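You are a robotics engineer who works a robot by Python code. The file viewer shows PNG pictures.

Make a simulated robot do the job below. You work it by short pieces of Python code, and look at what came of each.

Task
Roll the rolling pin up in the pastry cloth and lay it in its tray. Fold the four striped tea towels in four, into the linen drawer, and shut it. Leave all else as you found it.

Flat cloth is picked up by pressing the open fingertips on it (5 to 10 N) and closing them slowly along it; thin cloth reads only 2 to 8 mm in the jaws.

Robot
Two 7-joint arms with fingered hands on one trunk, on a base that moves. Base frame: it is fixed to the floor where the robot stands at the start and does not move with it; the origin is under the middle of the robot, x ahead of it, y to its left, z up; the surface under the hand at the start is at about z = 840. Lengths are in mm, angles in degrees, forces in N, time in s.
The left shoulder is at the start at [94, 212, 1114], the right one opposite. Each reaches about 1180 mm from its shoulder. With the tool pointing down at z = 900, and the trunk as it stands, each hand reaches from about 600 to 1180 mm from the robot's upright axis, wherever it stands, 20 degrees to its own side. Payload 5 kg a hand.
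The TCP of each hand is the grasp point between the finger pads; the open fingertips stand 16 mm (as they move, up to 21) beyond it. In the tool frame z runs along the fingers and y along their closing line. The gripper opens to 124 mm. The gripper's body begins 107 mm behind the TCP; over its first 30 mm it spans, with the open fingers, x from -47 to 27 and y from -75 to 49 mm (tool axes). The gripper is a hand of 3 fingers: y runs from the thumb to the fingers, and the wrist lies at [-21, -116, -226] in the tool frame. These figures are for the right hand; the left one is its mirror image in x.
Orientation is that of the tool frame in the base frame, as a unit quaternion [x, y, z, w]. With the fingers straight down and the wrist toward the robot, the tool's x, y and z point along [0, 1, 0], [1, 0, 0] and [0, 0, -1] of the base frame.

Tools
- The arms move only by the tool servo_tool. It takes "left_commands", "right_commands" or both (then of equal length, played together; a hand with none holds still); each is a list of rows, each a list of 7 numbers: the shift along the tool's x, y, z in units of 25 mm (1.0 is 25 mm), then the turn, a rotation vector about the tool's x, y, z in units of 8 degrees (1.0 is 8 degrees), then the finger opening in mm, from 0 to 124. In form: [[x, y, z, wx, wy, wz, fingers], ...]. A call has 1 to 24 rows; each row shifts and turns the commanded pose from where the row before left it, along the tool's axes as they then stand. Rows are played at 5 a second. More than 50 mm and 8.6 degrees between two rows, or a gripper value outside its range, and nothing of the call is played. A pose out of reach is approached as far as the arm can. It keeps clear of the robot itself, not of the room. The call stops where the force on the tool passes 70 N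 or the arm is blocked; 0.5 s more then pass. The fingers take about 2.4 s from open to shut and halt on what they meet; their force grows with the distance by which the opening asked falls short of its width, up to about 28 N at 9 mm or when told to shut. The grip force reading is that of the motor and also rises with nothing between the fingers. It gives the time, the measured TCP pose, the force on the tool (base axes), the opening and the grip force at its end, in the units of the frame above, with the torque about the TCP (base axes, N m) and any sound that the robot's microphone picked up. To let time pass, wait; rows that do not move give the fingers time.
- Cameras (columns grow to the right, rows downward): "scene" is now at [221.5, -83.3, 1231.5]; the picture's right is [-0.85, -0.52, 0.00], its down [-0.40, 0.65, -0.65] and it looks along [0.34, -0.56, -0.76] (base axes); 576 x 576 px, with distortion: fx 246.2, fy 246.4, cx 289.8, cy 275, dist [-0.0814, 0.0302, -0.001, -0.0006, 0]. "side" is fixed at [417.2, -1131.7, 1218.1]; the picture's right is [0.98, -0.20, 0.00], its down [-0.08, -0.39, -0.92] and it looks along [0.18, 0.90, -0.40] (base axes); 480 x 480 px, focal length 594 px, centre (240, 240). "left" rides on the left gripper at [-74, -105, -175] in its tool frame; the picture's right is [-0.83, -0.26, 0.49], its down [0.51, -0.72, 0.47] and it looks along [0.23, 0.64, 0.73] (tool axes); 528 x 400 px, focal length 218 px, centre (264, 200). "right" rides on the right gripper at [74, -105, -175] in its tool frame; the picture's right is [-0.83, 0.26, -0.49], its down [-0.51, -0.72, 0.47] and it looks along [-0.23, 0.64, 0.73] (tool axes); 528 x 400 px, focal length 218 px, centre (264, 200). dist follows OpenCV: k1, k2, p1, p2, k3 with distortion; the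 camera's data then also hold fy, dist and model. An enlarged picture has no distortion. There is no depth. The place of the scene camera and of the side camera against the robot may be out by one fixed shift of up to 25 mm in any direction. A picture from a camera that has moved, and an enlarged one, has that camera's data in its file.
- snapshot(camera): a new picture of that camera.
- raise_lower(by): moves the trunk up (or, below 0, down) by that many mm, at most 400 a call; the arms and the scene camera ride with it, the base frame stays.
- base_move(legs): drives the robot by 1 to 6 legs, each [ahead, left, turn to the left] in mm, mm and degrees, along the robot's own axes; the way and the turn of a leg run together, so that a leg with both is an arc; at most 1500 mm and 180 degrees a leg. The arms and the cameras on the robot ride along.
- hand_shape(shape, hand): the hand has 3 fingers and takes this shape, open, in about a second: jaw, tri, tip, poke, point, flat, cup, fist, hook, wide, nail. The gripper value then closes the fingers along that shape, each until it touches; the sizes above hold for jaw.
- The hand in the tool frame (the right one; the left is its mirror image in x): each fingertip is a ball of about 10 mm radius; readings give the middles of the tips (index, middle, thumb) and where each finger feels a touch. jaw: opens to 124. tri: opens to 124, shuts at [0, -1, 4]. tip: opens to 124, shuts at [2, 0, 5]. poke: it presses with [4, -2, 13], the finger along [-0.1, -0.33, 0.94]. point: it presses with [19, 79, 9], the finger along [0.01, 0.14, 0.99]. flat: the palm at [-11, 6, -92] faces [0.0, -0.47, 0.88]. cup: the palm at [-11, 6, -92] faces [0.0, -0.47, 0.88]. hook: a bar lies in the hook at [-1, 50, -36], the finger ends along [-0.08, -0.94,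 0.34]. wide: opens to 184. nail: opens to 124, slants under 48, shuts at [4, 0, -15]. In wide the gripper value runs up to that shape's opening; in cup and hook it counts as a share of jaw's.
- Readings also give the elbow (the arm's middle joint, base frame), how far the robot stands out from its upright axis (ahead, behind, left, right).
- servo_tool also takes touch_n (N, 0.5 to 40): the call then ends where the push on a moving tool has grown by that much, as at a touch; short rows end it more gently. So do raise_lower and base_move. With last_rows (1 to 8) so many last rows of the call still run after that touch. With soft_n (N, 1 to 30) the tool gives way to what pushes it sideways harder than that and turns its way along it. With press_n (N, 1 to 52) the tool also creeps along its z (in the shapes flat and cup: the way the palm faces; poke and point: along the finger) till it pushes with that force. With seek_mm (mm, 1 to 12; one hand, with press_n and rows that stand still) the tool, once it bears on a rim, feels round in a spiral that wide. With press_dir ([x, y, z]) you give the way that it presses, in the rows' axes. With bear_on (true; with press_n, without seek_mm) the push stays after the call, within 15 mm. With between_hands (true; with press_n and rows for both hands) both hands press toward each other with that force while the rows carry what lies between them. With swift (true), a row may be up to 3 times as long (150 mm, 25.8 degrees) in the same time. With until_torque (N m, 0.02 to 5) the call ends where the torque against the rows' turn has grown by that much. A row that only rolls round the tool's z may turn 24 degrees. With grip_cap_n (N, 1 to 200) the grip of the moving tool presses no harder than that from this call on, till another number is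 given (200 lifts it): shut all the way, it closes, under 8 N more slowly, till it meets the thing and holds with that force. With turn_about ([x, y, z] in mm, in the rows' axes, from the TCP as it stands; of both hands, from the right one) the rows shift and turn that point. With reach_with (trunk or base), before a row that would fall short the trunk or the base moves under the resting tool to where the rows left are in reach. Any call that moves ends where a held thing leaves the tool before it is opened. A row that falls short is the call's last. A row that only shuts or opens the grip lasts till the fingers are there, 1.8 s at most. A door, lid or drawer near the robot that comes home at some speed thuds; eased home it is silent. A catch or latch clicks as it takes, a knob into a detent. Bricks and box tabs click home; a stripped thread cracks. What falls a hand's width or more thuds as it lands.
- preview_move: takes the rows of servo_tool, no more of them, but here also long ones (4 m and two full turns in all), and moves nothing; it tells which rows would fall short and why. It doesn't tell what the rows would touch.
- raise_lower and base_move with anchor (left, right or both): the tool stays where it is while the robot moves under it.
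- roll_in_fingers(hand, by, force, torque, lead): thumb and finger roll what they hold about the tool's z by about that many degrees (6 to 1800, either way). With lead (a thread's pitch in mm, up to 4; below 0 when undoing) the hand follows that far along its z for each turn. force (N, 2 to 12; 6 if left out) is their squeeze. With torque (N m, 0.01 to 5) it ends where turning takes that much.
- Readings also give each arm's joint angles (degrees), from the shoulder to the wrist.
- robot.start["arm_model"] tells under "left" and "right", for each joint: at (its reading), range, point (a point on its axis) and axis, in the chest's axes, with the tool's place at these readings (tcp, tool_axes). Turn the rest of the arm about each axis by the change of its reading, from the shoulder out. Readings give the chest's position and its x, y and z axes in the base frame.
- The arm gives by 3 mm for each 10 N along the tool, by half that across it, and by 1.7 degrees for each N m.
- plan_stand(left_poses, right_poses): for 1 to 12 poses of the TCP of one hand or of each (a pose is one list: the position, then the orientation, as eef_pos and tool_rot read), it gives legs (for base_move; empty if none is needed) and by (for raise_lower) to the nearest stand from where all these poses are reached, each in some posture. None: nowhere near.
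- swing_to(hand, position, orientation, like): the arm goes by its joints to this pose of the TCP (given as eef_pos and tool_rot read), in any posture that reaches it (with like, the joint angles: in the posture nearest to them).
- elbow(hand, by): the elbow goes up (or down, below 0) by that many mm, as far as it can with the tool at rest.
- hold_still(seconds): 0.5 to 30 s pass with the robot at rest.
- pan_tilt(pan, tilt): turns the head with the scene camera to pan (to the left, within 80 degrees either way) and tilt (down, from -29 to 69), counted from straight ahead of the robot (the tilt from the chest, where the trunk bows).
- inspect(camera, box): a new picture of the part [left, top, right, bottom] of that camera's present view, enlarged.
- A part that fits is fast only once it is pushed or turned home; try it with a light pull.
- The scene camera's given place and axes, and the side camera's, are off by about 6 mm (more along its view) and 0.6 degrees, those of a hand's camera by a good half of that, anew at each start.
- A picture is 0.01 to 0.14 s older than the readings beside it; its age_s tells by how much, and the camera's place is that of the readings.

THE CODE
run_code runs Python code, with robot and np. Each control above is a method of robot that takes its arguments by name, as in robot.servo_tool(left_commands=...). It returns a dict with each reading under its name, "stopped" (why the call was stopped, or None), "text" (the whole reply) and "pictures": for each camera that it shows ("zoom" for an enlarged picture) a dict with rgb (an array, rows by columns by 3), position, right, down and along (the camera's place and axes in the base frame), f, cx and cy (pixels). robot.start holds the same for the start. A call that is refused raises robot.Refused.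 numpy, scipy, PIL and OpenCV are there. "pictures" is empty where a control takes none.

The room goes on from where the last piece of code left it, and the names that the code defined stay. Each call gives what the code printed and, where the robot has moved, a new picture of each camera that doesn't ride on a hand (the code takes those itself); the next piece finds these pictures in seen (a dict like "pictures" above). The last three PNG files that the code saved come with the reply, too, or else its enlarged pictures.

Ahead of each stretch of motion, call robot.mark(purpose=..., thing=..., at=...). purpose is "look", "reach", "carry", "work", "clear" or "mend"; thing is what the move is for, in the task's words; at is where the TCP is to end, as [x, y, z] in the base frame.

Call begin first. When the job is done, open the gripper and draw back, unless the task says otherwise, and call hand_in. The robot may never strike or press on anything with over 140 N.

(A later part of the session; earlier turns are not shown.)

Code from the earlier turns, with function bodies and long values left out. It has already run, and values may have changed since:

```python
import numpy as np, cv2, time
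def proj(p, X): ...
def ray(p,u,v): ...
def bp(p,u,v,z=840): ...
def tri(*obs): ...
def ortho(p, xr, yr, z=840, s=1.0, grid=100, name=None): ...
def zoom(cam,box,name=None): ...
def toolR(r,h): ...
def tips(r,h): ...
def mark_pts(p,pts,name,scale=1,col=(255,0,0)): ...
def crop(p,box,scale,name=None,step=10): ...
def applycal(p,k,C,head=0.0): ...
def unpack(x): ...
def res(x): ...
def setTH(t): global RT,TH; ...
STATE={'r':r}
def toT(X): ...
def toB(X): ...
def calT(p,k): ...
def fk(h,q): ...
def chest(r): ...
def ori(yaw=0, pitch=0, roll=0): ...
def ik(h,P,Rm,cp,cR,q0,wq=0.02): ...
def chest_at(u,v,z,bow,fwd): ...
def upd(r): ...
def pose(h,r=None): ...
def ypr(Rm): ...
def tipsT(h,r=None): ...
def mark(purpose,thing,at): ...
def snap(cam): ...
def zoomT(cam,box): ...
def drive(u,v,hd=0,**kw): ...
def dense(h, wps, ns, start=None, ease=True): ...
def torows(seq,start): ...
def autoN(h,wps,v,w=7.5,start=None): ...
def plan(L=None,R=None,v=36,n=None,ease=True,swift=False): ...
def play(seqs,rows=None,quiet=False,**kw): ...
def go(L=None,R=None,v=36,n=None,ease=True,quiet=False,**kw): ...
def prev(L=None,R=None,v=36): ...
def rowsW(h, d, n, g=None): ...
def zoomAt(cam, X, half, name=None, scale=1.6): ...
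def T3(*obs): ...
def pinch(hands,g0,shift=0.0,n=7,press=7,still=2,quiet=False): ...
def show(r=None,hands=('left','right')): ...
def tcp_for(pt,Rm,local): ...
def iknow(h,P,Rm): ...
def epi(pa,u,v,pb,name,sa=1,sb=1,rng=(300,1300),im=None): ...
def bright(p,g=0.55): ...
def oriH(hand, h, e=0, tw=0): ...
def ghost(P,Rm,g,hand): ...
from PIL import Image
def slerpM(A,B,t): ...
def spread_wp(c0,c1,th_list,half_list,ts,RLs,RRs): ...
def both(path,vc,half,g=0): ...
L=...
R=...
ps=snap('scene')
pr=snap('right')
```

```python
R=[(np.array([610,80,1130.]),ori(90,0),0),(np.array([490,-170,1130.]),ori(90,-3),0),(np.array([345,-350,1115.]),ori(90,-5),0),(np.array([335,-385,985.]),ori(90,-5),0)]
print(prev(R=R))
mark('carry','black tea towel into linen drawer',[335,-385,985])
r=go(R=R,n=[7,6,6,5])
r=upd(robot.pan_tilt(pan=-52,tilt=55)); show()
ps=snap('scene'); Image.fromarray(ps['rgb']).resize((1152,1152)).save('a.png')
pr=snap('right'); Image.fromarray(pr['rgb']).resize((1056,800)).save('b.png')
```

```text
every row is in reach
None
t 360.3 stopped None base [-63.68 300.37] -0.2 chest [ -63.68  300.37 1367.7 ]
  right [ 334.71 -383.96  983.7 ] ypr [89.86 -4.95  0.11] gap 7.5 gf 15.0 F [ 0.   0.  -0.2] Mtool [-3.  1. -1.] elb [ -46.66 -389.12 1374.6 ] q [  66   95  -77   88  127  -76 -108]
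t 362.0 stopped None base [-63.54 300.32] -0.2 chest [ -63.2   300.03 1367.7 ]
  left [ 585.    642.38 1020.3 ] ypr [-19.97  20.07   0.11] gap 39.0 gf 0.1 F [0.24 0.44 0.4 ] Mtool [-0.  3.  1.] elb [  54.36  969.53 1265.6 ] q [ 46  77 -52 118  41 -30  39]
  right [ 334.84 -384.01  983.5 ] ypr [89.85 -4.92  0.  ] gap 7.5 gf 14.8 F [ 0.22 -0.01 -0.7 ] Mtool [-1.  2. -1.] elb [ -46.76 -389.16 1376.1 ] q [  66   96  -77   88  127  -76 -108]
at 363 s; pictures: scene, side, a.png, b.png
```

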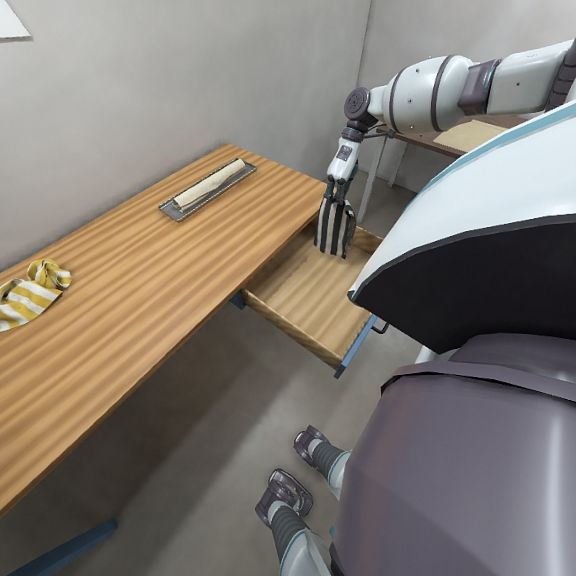

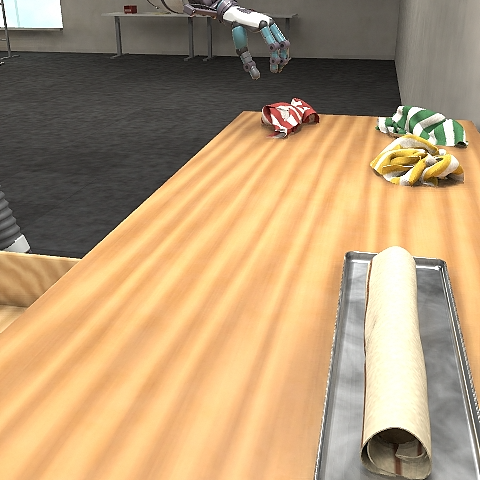

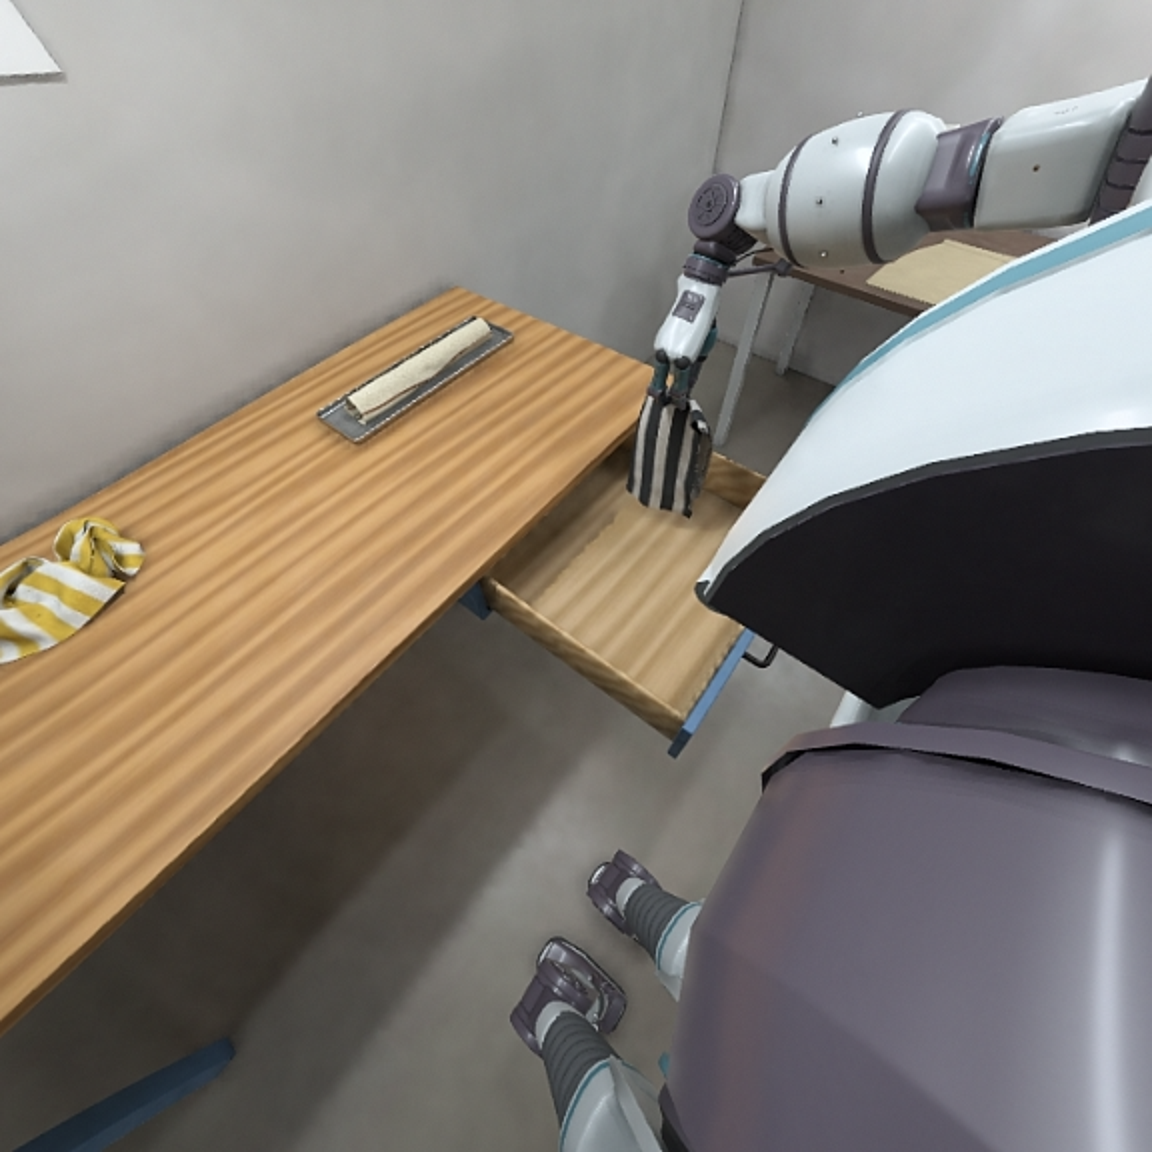

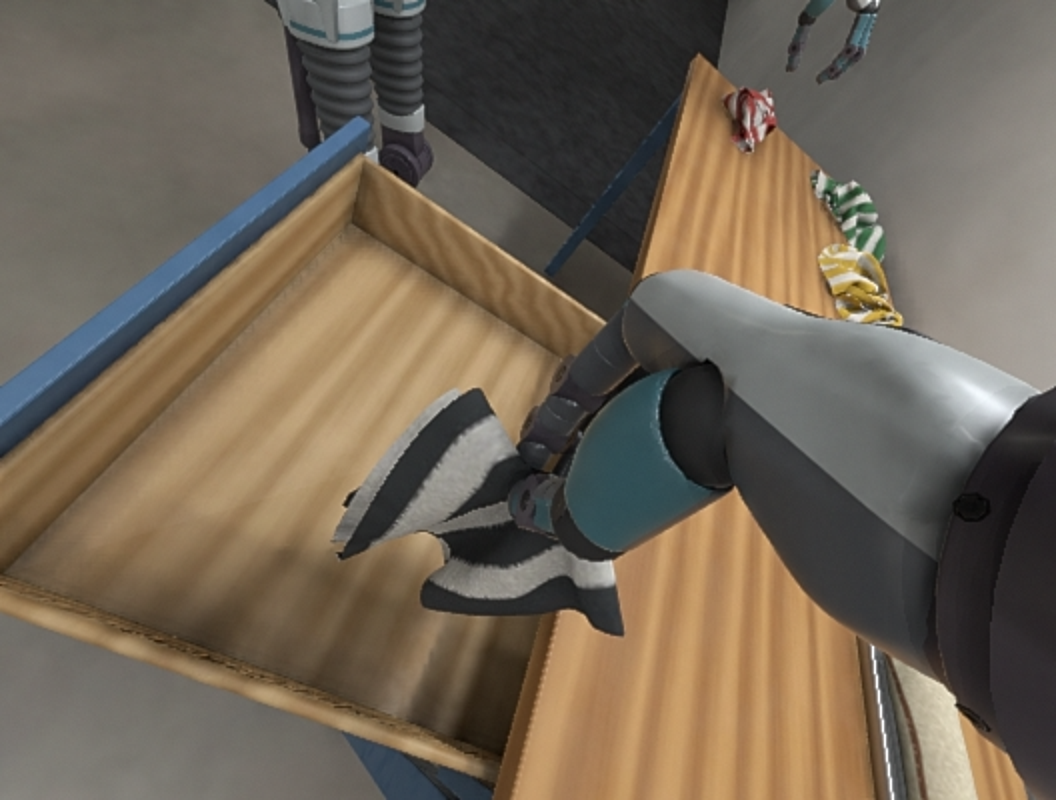

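```python
for z in (650,660,670,680,690):
    print(z, bp(pr,352/2,222/2,z), bp(pr,3/2,575/2,z), bp(pr,560/2,358/2,z), '| scene right wall foot', bp(ps,740/2,505/2,z))
z1=zoomAt('scene',np.array([335,-385,800.]),220,name='a.png')
z2=zoomT('right',[140,170,330,330]); Image.fromarray(z2['rgb']).resize((1056,800)).save('b.png')
```

```text
650 [ 60.38   9.66 650.  ] [  63.02 -511.48  650.  ] [435.89   6.02 650.  ] | scene right wall foot [ 214.92 -538.89  650.  ]
660 [ 64.2    0.25 660.  ] [  66.79 -510.84  660.  ] [432.46  -3.32 660.  ] | scene right wall foot [ 213.01 -529.67  660.  ]
670 [ 68.02  -9.16 670.  ] [  70.55 -510.19  670.  ] [429.04 -12.66 670.  ] | scene right wall foot [ 211.09 -520.44  670.  ]
680 [ 71.84 -18.57 680.  ] [  74.32 -509.55  680.  ] [425.61 -22.   680.  ] | scene right wall foot [ 209.18 -511.22  680.  ]
690 [ 75.66 -27.97 690.  ] [  78.09 -508.9   690.  ] [422.19 -31.34 690.  ] | scene right wall foot [ 207.26 -502.    690.  ]
at 363 s; pictures: a.png, b.png
```

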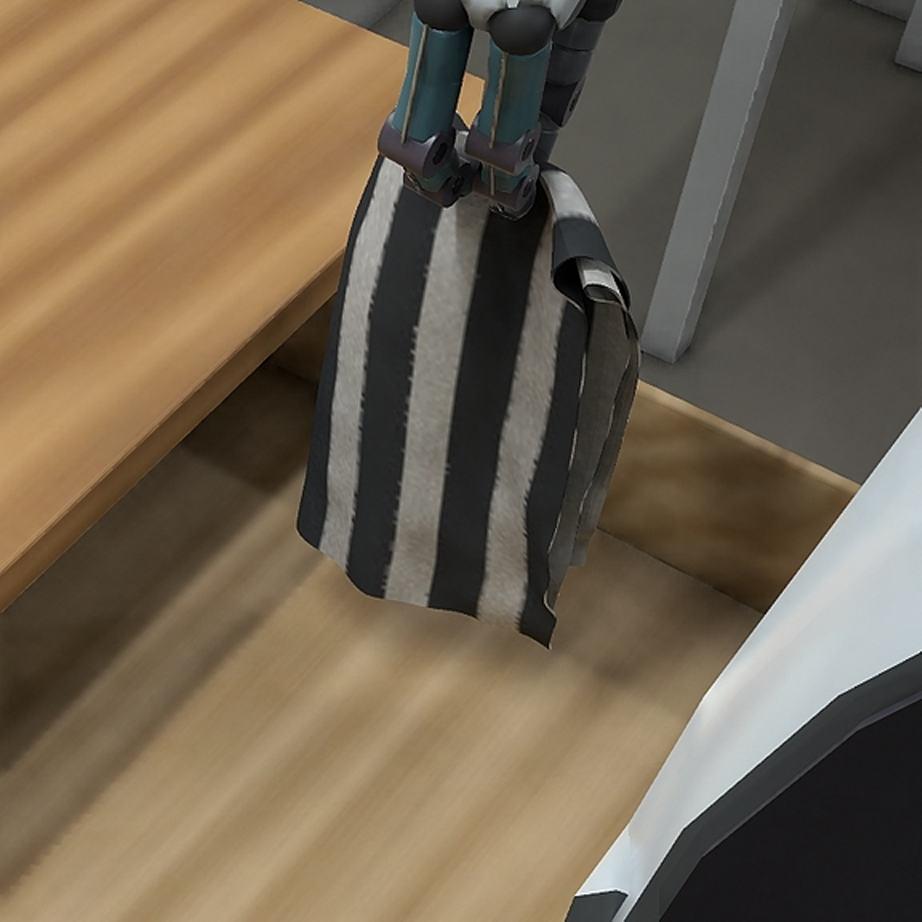

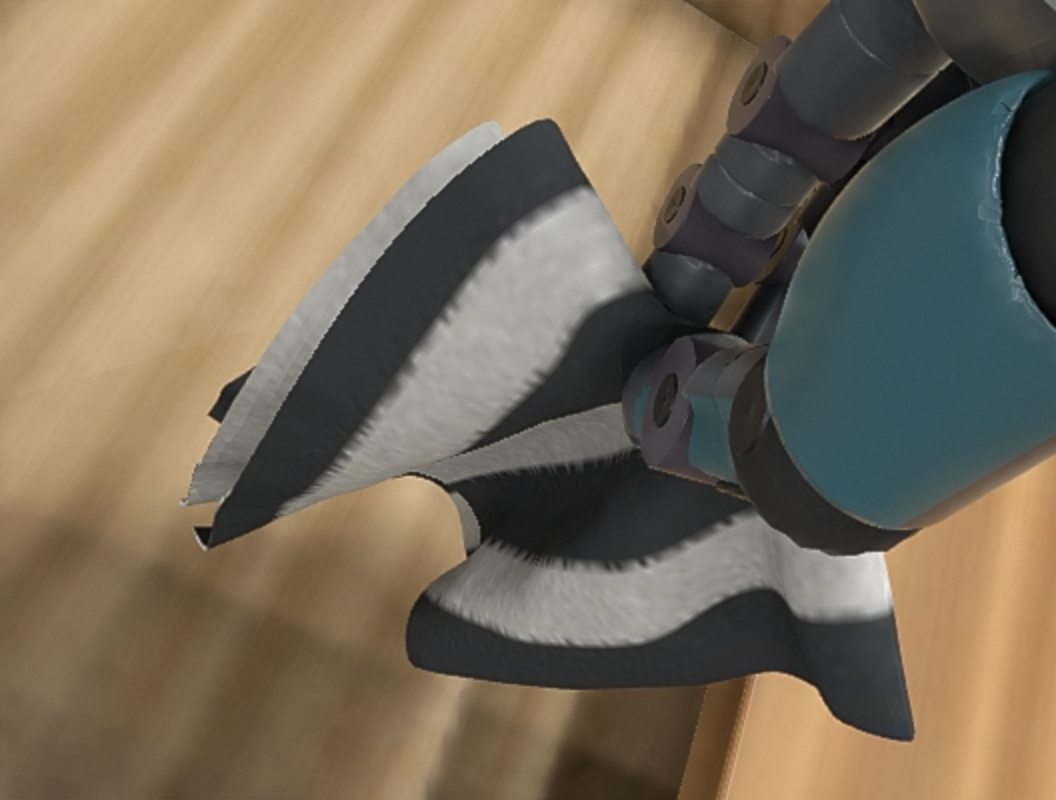

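```python
path=[(-412,960,-5),(-398,935,-6),(-355,900,-8),(-295,845,-10),(-230,778,-13),(-180,726,-15),(-162,711,-16)]
R=[(np.array([335,v,z],float),ori(90,p),0) for v,z,p in path]
print(prev(R=R))
mark('carry','black tea towel into linen drawer',[335,-162,711])
r=go(R=R,n=[2,1,2,3,3,3,2])
z1=zoomAt('scene',np.array([335,-280,700.]),220,name='a.png')
pr=snap('right'); Image.fromarray(pr['rgb']).resize((1056,800)).save('b.png')
```

```text
every row is in reach
None
t 367.3 stopped None base [-63.58 300.41] -0.2 chest [ -61.93  300.38 1367.  ]
  right [ 335.26 -162.7   710.9 ] ypr [ 89.94 -15.78  -0.43] gap 7.3 gf 14.8 F [ 0.18  1.07 -0.2 ] Mtool [-4. -1.  0.] elb [  60.68 -365.19 1259.  ] q [ 56  76 -90 101  94 -41 -76]
at 367 s; pictures: scene, side, a.png, b.png
```

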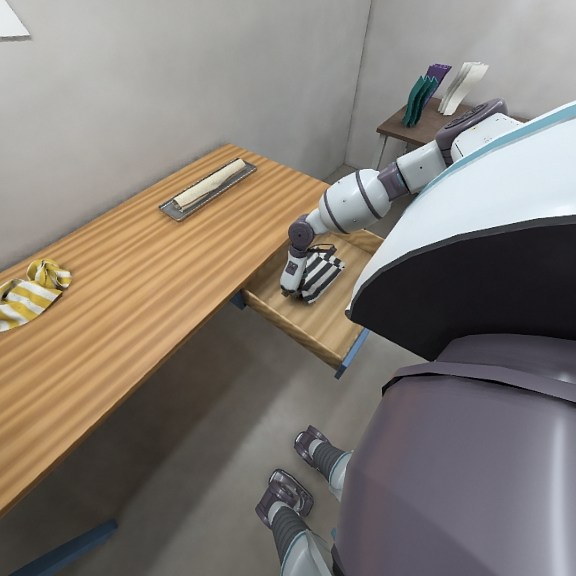

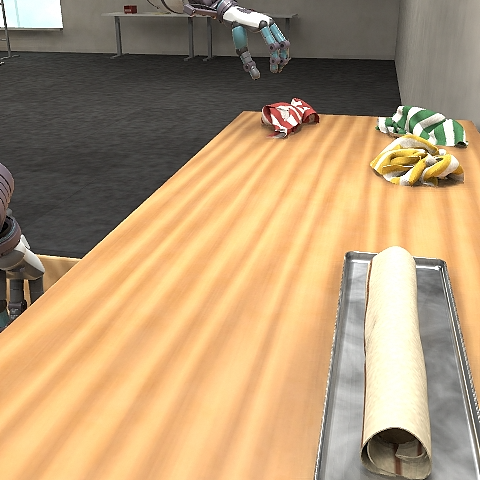

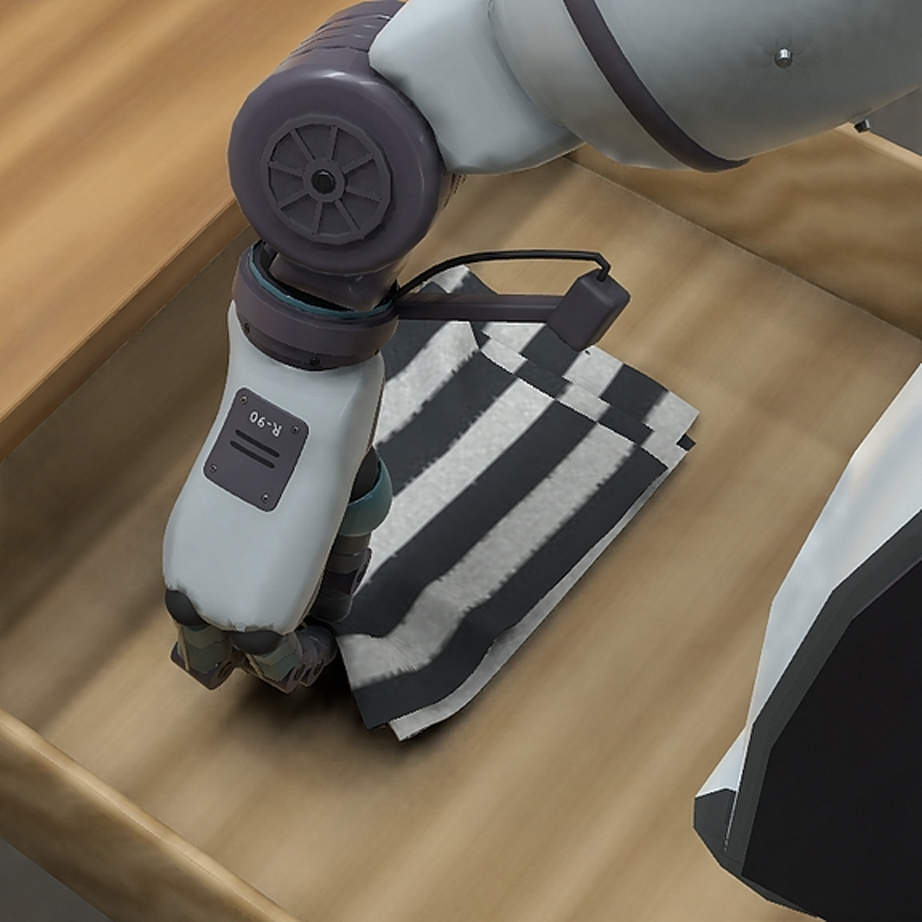

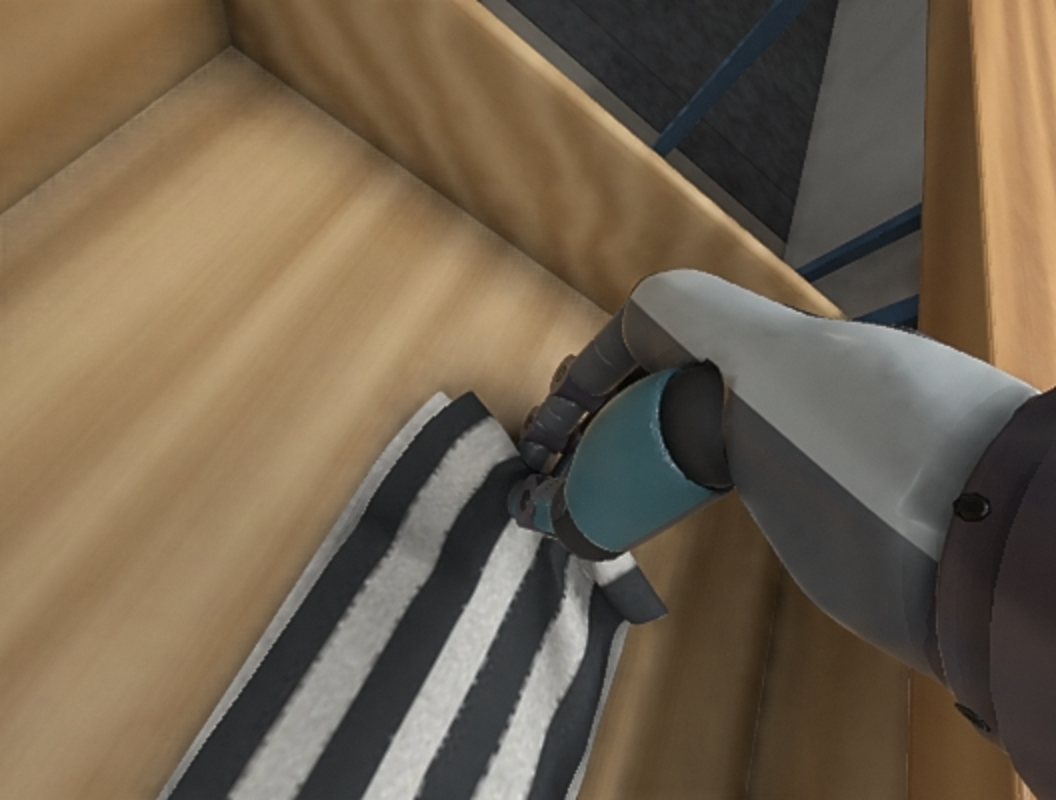

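```python
R=[(np.array([335,-160,710.]),ori(90,-16),26),(np.array([335,-150,716.]),ori(90,-16),44),(np.array([335,-135,760.]),ori(90,-14),44),(np.array([340,-130,900.]),ori(85,-5),44),(np.array([450,-20,1010.]),ori(60,10),44)]
print(prev(R=R))
mark('clear','black tea towel',[450,-20,1010])
r=go(R=R,n=[3,2,2,4,5])
ps=snap('scene')
z1=zoomAt('scene',np.array([335,-280,690.]),200,name='a.png')
o=ortho(z1,(180,480),(-480,-60),z=686,s=2,grid=50,name='b.png')
```

```text
every row is in reach
None
t 371.1 stopped None base [-63.58 300.41] -0.2 chest [ -60.63  302.38 1365.3 ]
  right [ 451.16  -17.84 1011.6 ] ypr [60.02  9.34  0.38] gap 43.3 gf 0.1 F [-0.43 -0.52  0.1 ] Mtool [ 2. -3.  2.] elb [  29.36 -382.86 1327.  ] q [ 72  85 -78 120 109 -36 -42]
at 371 s; pictures: scene, side, a.png, b.png
```

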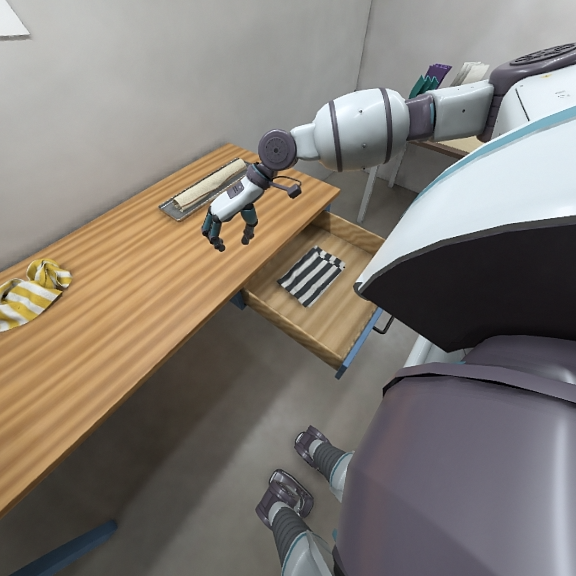

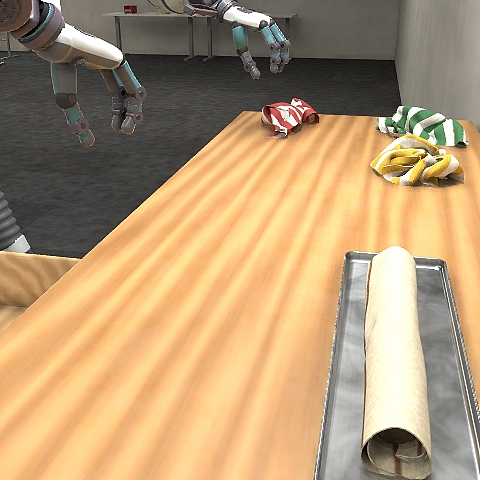

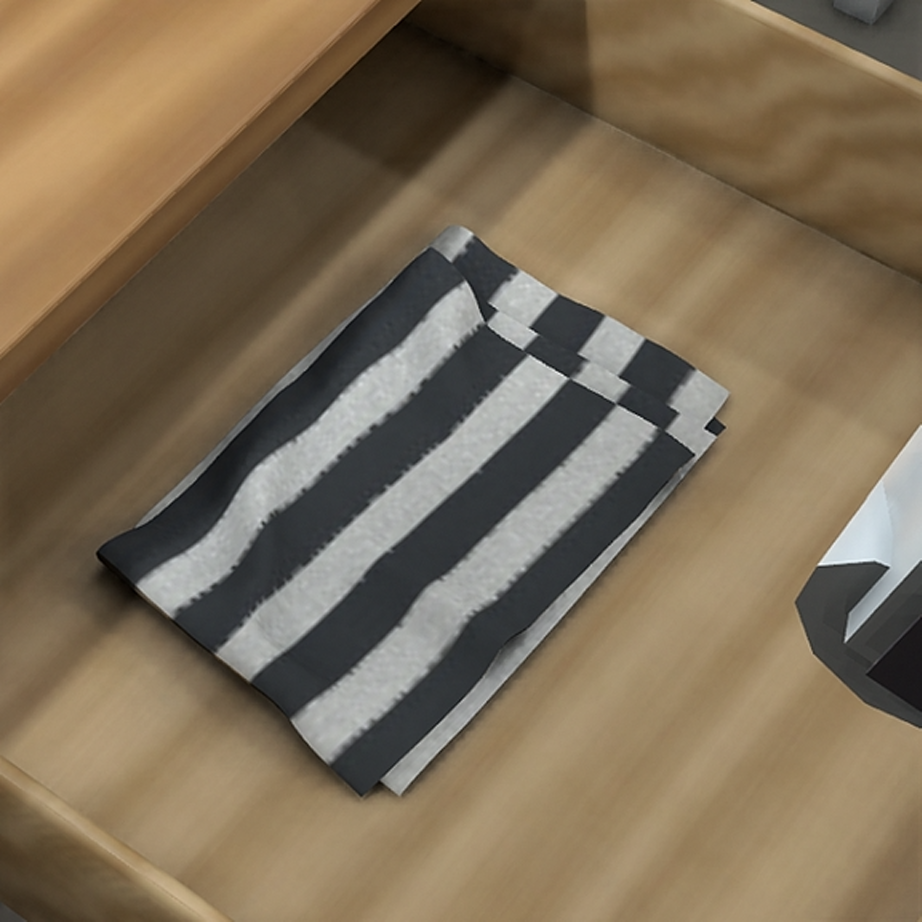

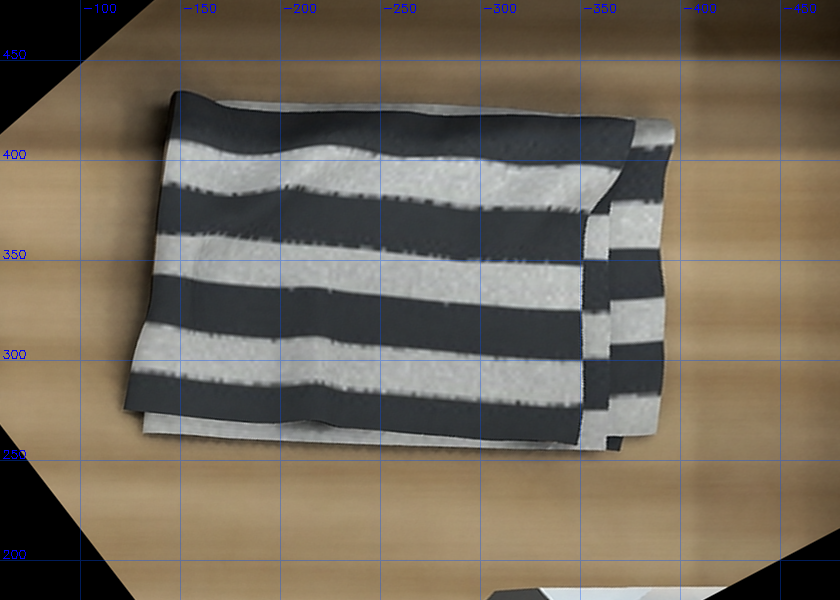

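```python
mark('look','yellow tea towel',[450,-20,1010])
r=upd(robot.pan_tilt(pan=0,tilt=50))
z1=zoomAt('scene',np.array([950,460,860.]),170,name='a.png')
o=ortho(z1,(820,1150),(300,660),z=845,s=2.6,grid=50,name='b.png')
z3=zoomAt('side',np.array([950,440,870.]),150,name='c.png')
```

```text
at 373 s; pictures: scene, side, a.png, b.png, c.png
```

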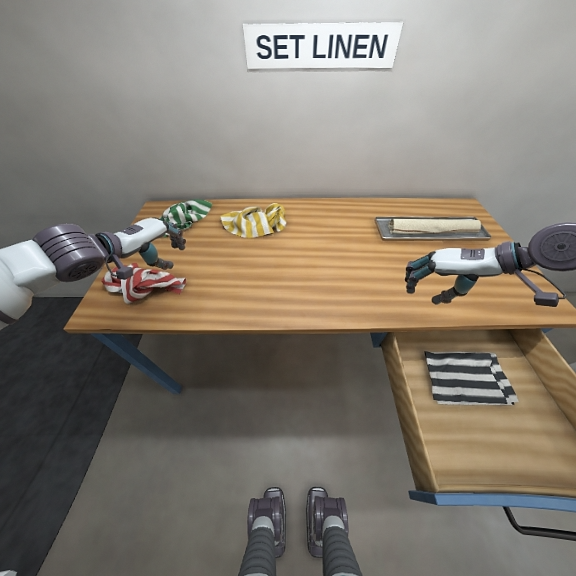

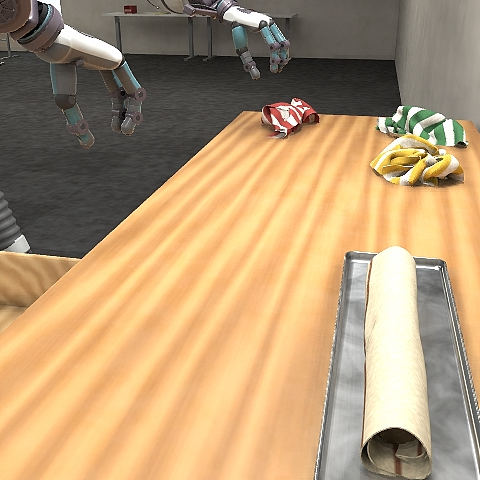

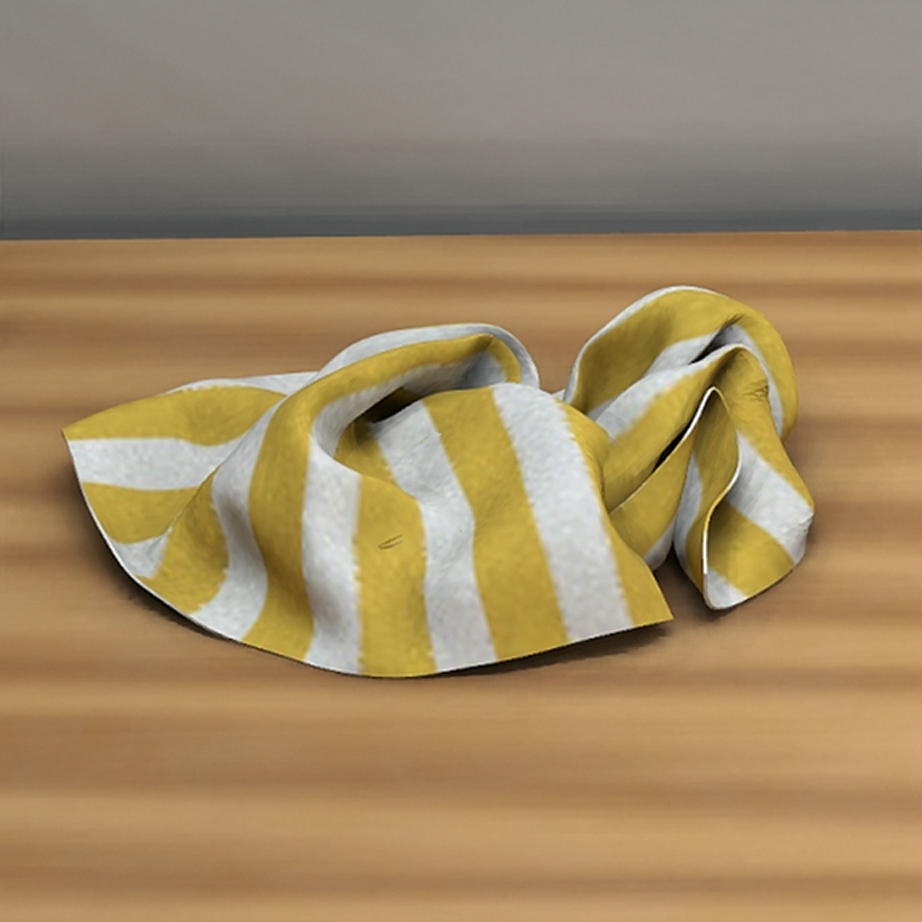

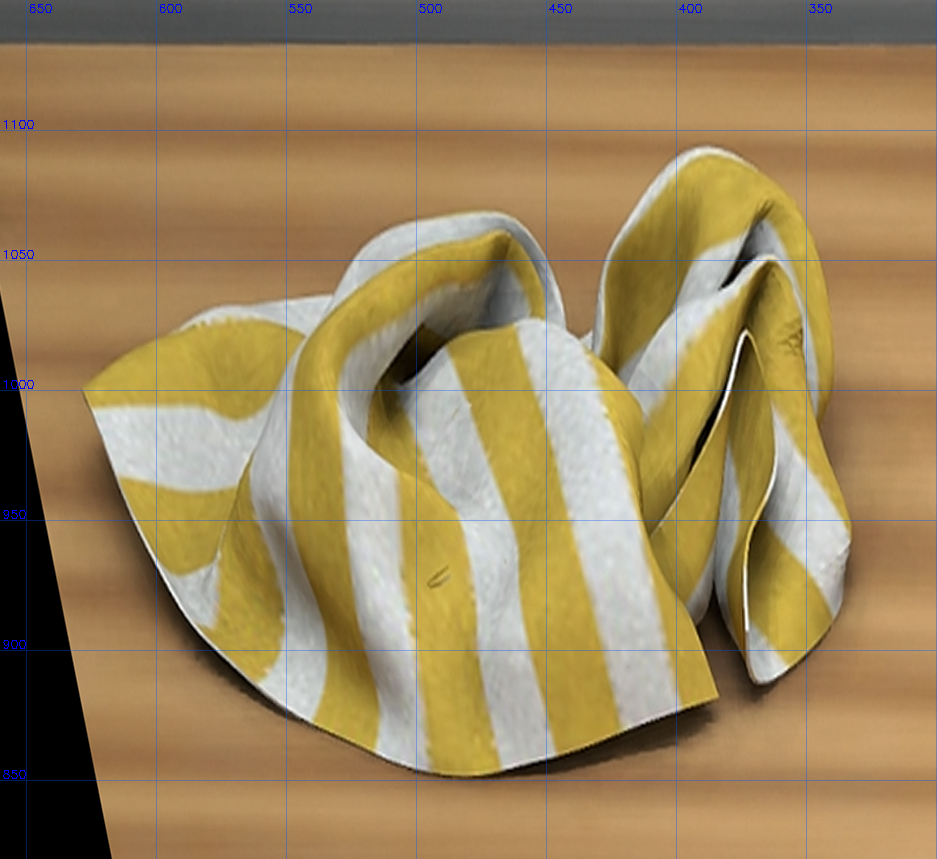

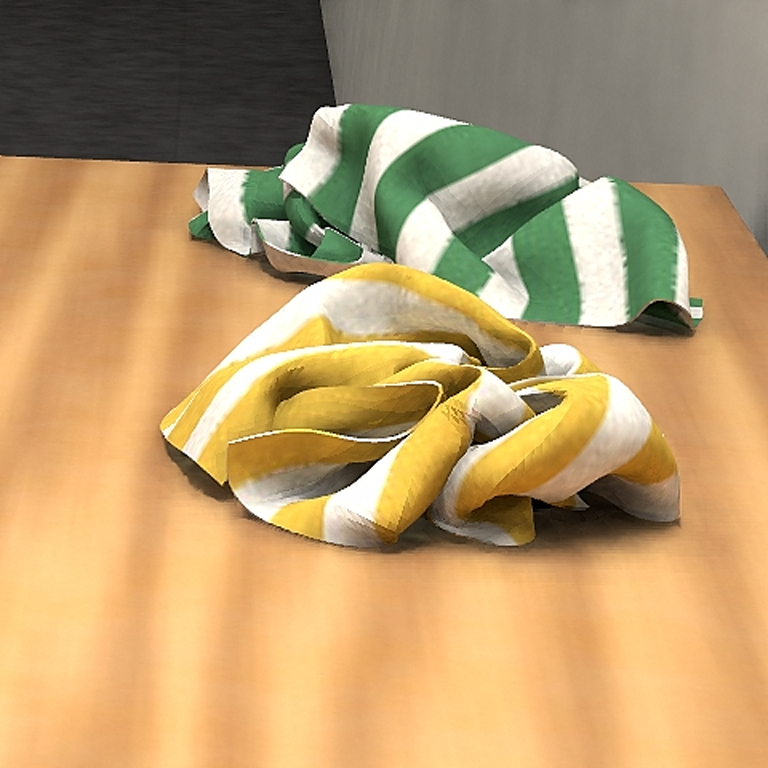

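```python
X=np.array([900,375,865.])
z1=zoomAt('scene',X,75,name='a.png')
z3=zoomAt('side',X,75,name='c.png')
z2=zoomAt('left',X,90,name='b.png')
```

```text
at 373 s; pictures: a.png, c.png, b.png
```

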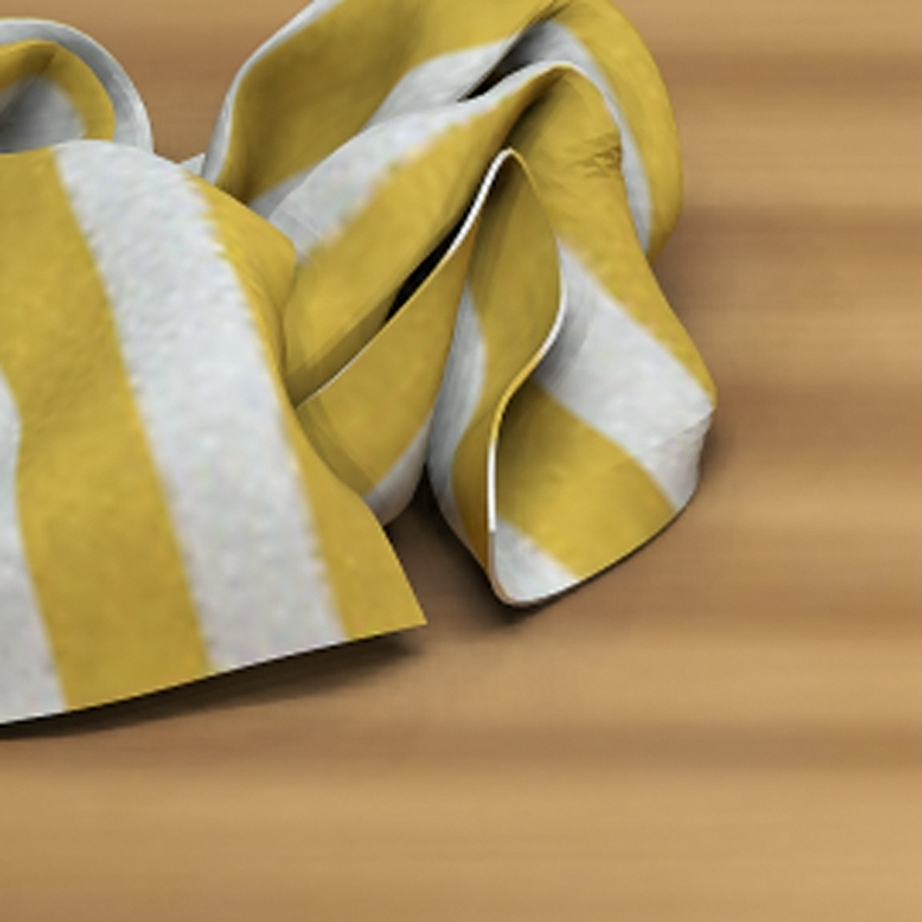

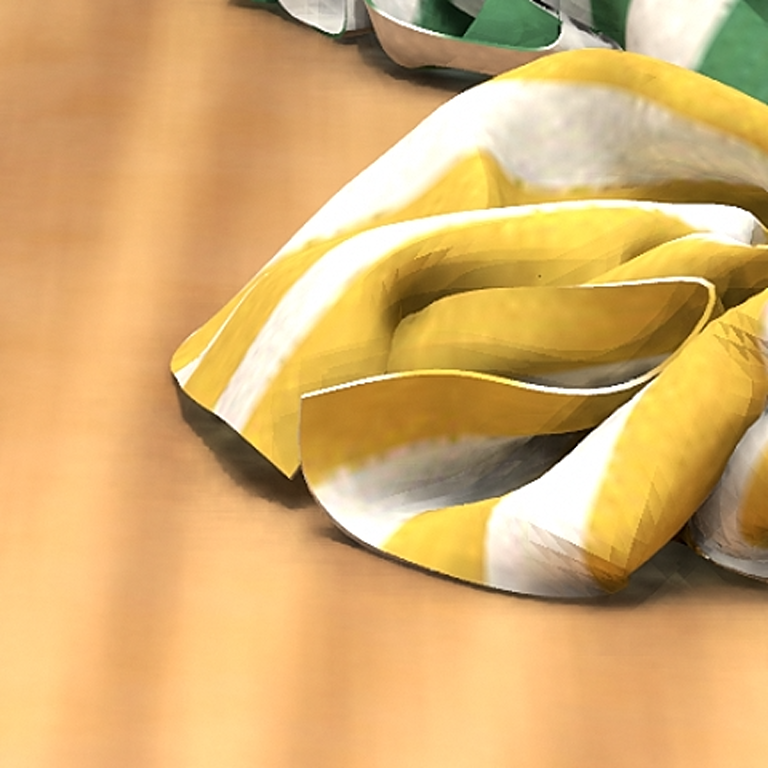

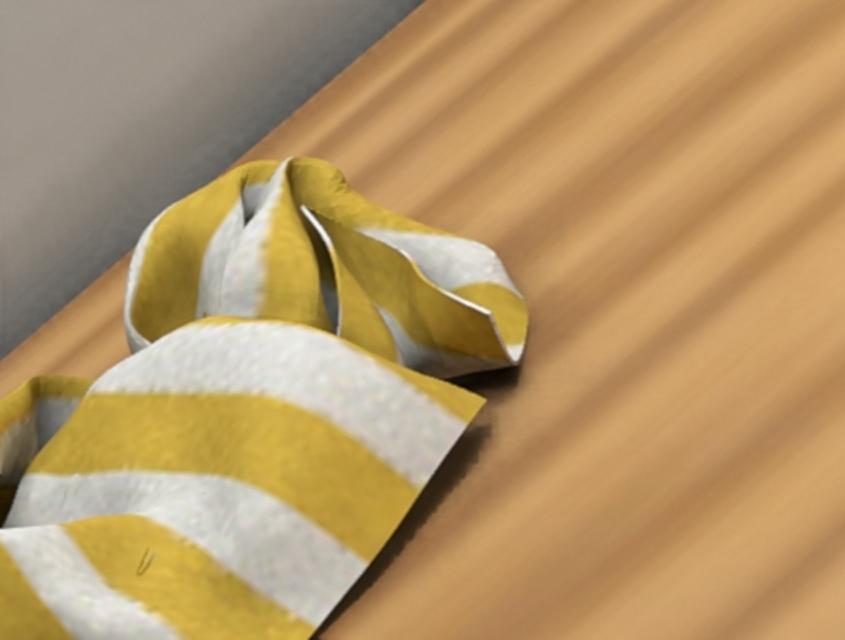

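```python
print('P1',T3((z1,1.6,427,623),(z3,1.6,292,478),(z2,1.6,487,400)))
print('P1 s1',T3((z1,1.6,347,640),(z3,1.6,242,437),(z2,1.6,468,423)))
print('P1 s2',T3((z1,1.6,213,671),(z3,1.6,213,413),(z2,1.6,420,488)))
print('P2',T3((z1,1.6,493,531),(z3,1.6,302,396),(z2,1.6,490,312)))
print('P2 edge',T3((z1,1.6,505,405),(z3,1.6,450,373)))
print('P2 edge2',T3((z1,1.6,562,305),(z3,1.6,590,392)))
print('apex',T3((z1,1.6,508,150),(z3,1.6,708,282),(z2,1.6,303,207)))
print('P2 short',T3((z1,1.6,580,583),(z3,1.6,380,550)),T3((z1,1.6,676,513),(z3,1.6,487,585)))
print('P1 long',T3((z1,1.6,300,420),(z3,1.6,400,320)))
```

```text
P1 (array([882.59, 381.16, 844.25]), array([2.5, 1.4, 2.7]))
P1 s1 (array([872.72, 394.34, 848.63]), array([2.8, 1.3, 2.8]))
P1 s2 (array([867.16, 417.82, 846.55]), array([2.8, 1.2, 2.7]))
P2 (array([882.69, 368.37, 864.79]), array([2.4, 1.3, 2.7]))
P2 edge (array([911.24, 369.32, 870.39]), array([0.2, 0.2]))
P2 edge2 (array([937.36, 359.6 , 871.54]), array([0.4, 0.4]))
apex (array([955.52, 366.32, 892.11]), array([2.6, 1.3, 2.9]))
P2 short (array([901.16, 357.04, 837.95]), array([0.1, 0.1])) (array([920.91, 339.86, 837.74]), array([0., 0.]))
P1 long (array([903.2 , 404.9 , 871.87]), array([1.4, 1.4]))
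at 373 s; pictures: none, as the robot has not moved
```

```python
b0=np.array([-63.6,300.4,0])
for b in [(60,330),(90,340),(110,360)]:
    d=np.array([b[0],b[1],0])-b0
    print('base',b)
    for h,P,Rm in [('right',(903,369,861),ori(-90,0)),('right',(903,369,930),ori(-90,0)),('left',(903,369,861),ori(90,0)),('left',(903,369,930),ori(90,0)),('right',(160,-410,950),ori(90,-5)),('right',(160,-160,710),ori(90,-15))]:
        iknow(h,np.array(P,float)-d,Rm)
```

```text
base (60, 330)
right [779. 339. 861.] q [  86.  -16. -111.   17.   71.  -93.  128.] err 0.1 elbow [ 390.  252. 1226.] wrist [ 758.  455. 1087.]
right [779. 339. 930.] q [  92.   -9. -106.   33.   70. -100.  134.] err 0.0 elbow [ 418.  196. 1273.] wrist [ 758.  455. 1155.]
left [779. 339. 861.] q [  73.   -3.  -60.   38.   19. -106.  123.] err 0.0 elbow [ 386.  456. 1151.] wrist [ 758.  224. 1087.]
left [779. 339. 930.] q [  75.   -1.  -58.   46.   19. -114.  121.] err 0.0 elbow [ 395.  478. 1165.] wrist [ 758.  224. 1156.]
right [  36. -440.  950.] q [  81.  122. -106.   98.  127.  -74. -130.] err 0.0 elbow [-253. -335. 1429.] wrist [  58. -535. 1185.]
right [  36. -190.  710.] q [  44.   95. -108.  119.   84.  -15.  -79.] err 0.0 elbow [ -54. -389. 1361.] wrist [  58. -243.  958.]
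base (90, 340)
right [749. 329. 861.] q [  87.   -5. -104.   39.   65.  -98.  139.] err 0.0 elbow [ 414.  168. 1232.] wrist [ 728.  445. 1086.]
right [749. 329. 930.] q [  91.   -2. -102.   47.   67. -104.  140.] err 0.0 elbow [ 427.  141. 1271.] wrist [ 728.  445. 1155.]
left [749. 329. 861.] q [  69.   -1.  -59.   48.   16. -111.  125.] err 0.0 elbow [ 374.  477. 1123.] wrist [ 728.  214. 1087.]
left [749. 329. 930.] q [  78.    4.  -72.   55.   35. -115.  131.] err 0.0 elbow [ 404.  515. 1182.] wrist [ 728.  214. 1156.]
right [   6. -450.  950.] q [  82.  124. -107.   97.  126.  -75. -133.] err 0.0 elbow [-269. -326. 1430.] wrist [  28. -545. 1185.]
right [   6. -200.  710.] q [  43.   96. -110.  118.   88.  -12.  -85.] err 0.0 elbow [ -62. -389. 1370.] wrist [  28. -253.  958.]
base (110, 360)
right [729. 309. 861.] q [  85.    1. -100.   50.   61. -102.  142.] err 0.0 elbow [ 418.  120. 1224.] wrist [ 708.  425. 1086.]
right [729. 309. 930.] q [  90.    3.  -98.   56.   64. -107.  144.] err 0.0 elbow [ 428.   99. 1262.] wrist [ 708.  425. 1155.]
left [729. 309. 861.] q [  62.   -6.  -42.   52.   -5. -115.  117.] err 0.1 elbow [ 340.  440. 1079.] wrist [ 708.  194. 1086.]
left [729. 309. 930.] q [  80.    5.  -79.   58.   43. -115.  137.] err 0.0 elbow [ 410.  519. 1196.] wrist [ 708.  194. 1156.]
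right [ -14. -470.  950.] q [  83.  124. -109.   94.  126.  -77. -136.] err 0.0 elbow [-274. -324. 1426.] wrist [   8. -565. 1185.]
right [ -14. -220.  710.] q [  48.   98. -117.  117.  101.  -11. -100.] err 0.0 elbow [ -74. -388. 1378.] wrist [   8. -273.  958.]
at 373 s; pictures: none, as the robot has not moved
```

```python
mark('reach','yellow tea towel corner',[902,369,905])
r=drive(90,340,0)
R=[(np.array([760,200,990.]),ori(-15,8,4),30),(np.array([895,365,915.]),ori(-88,0,12),24)]
print(prev(R=R))
```

```text
every row is in reach
None
at 375 s; pictures: scene, side
```

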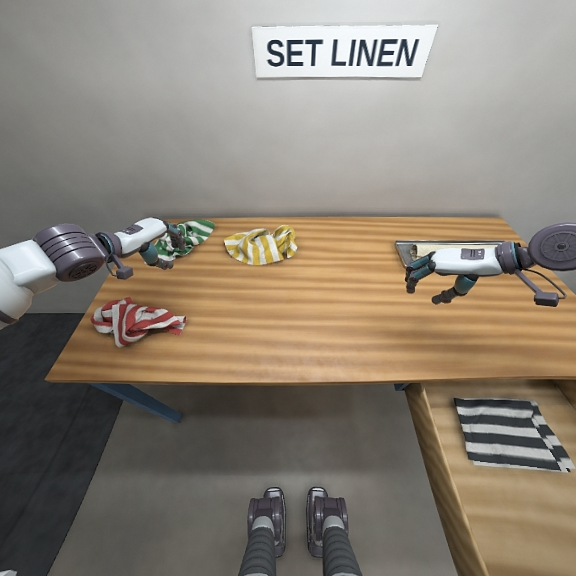

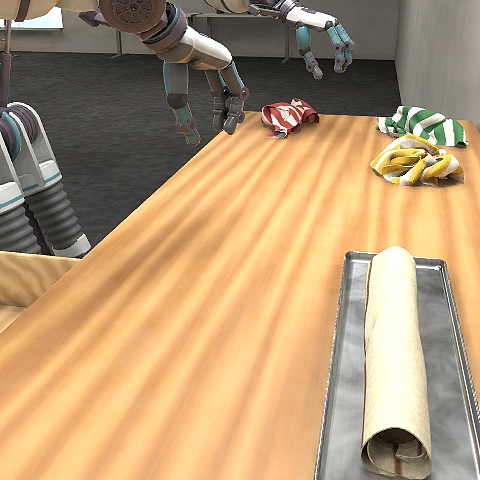

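```python
show()
r=go(R=R,n=[10,10])
X=np.array([900,372,865.])
z1=zoomAt('scene',X,75,name='a.png')
z3=zoomAt('side',X+np.array([0,0,15]),75,name='c.png')
z2=zoomAt('right',X,60,name='b.png')
print(tipsT('right'))
```

```text
t 374.7 stopped None base [ 87.94 341.16] 0.1 chest [  91.77  341.66 1365.5 ]
  left [ 735.74  681.69 1019.8 ] ypr [-19.95  20.03   0.  ] gap 39.0 gf 0.1 F [-0.13 -0.93  0.1 ] Mtool [3. 1. 1.] elb [ 206.91 1008.22 1263.  ] q [ 47  77 -51 119  41 -31  39]
  right [ 603.71   22.82 1009.4 ] ypr [60.28  9.65  0.26] gap 43.3 gf 0.1 F [ 1.16 -0.14  0.9 ] Mtool [ 2. -4. -2.] elb [ 183.2  -346.33 1328.3 ] q [ 72  85 -79 120 109 -36 -42]
t 379.7 stopped None base [ 87.94 341.16] 0.1 chest [  91.29  342.   1365.7 ]
  right [896.35 364.71 914.7 ] ypr [-88.27   0.13  11.84] gap 24.6 gf 0.1 F [-0.18 -0.08  0.4 ] Mtool [ 5. -2.  1.] elb [ 521.63  154.31 1116.9 ] q [  69    1  -62   62   14 -114  134]
[[905.83 342.48 911.28]
 [882.66 342.47 906.73]
 [896.27 387.31 911.81]]
at 380 s; pictures: scene, side, a.png, c.png, b.png
```

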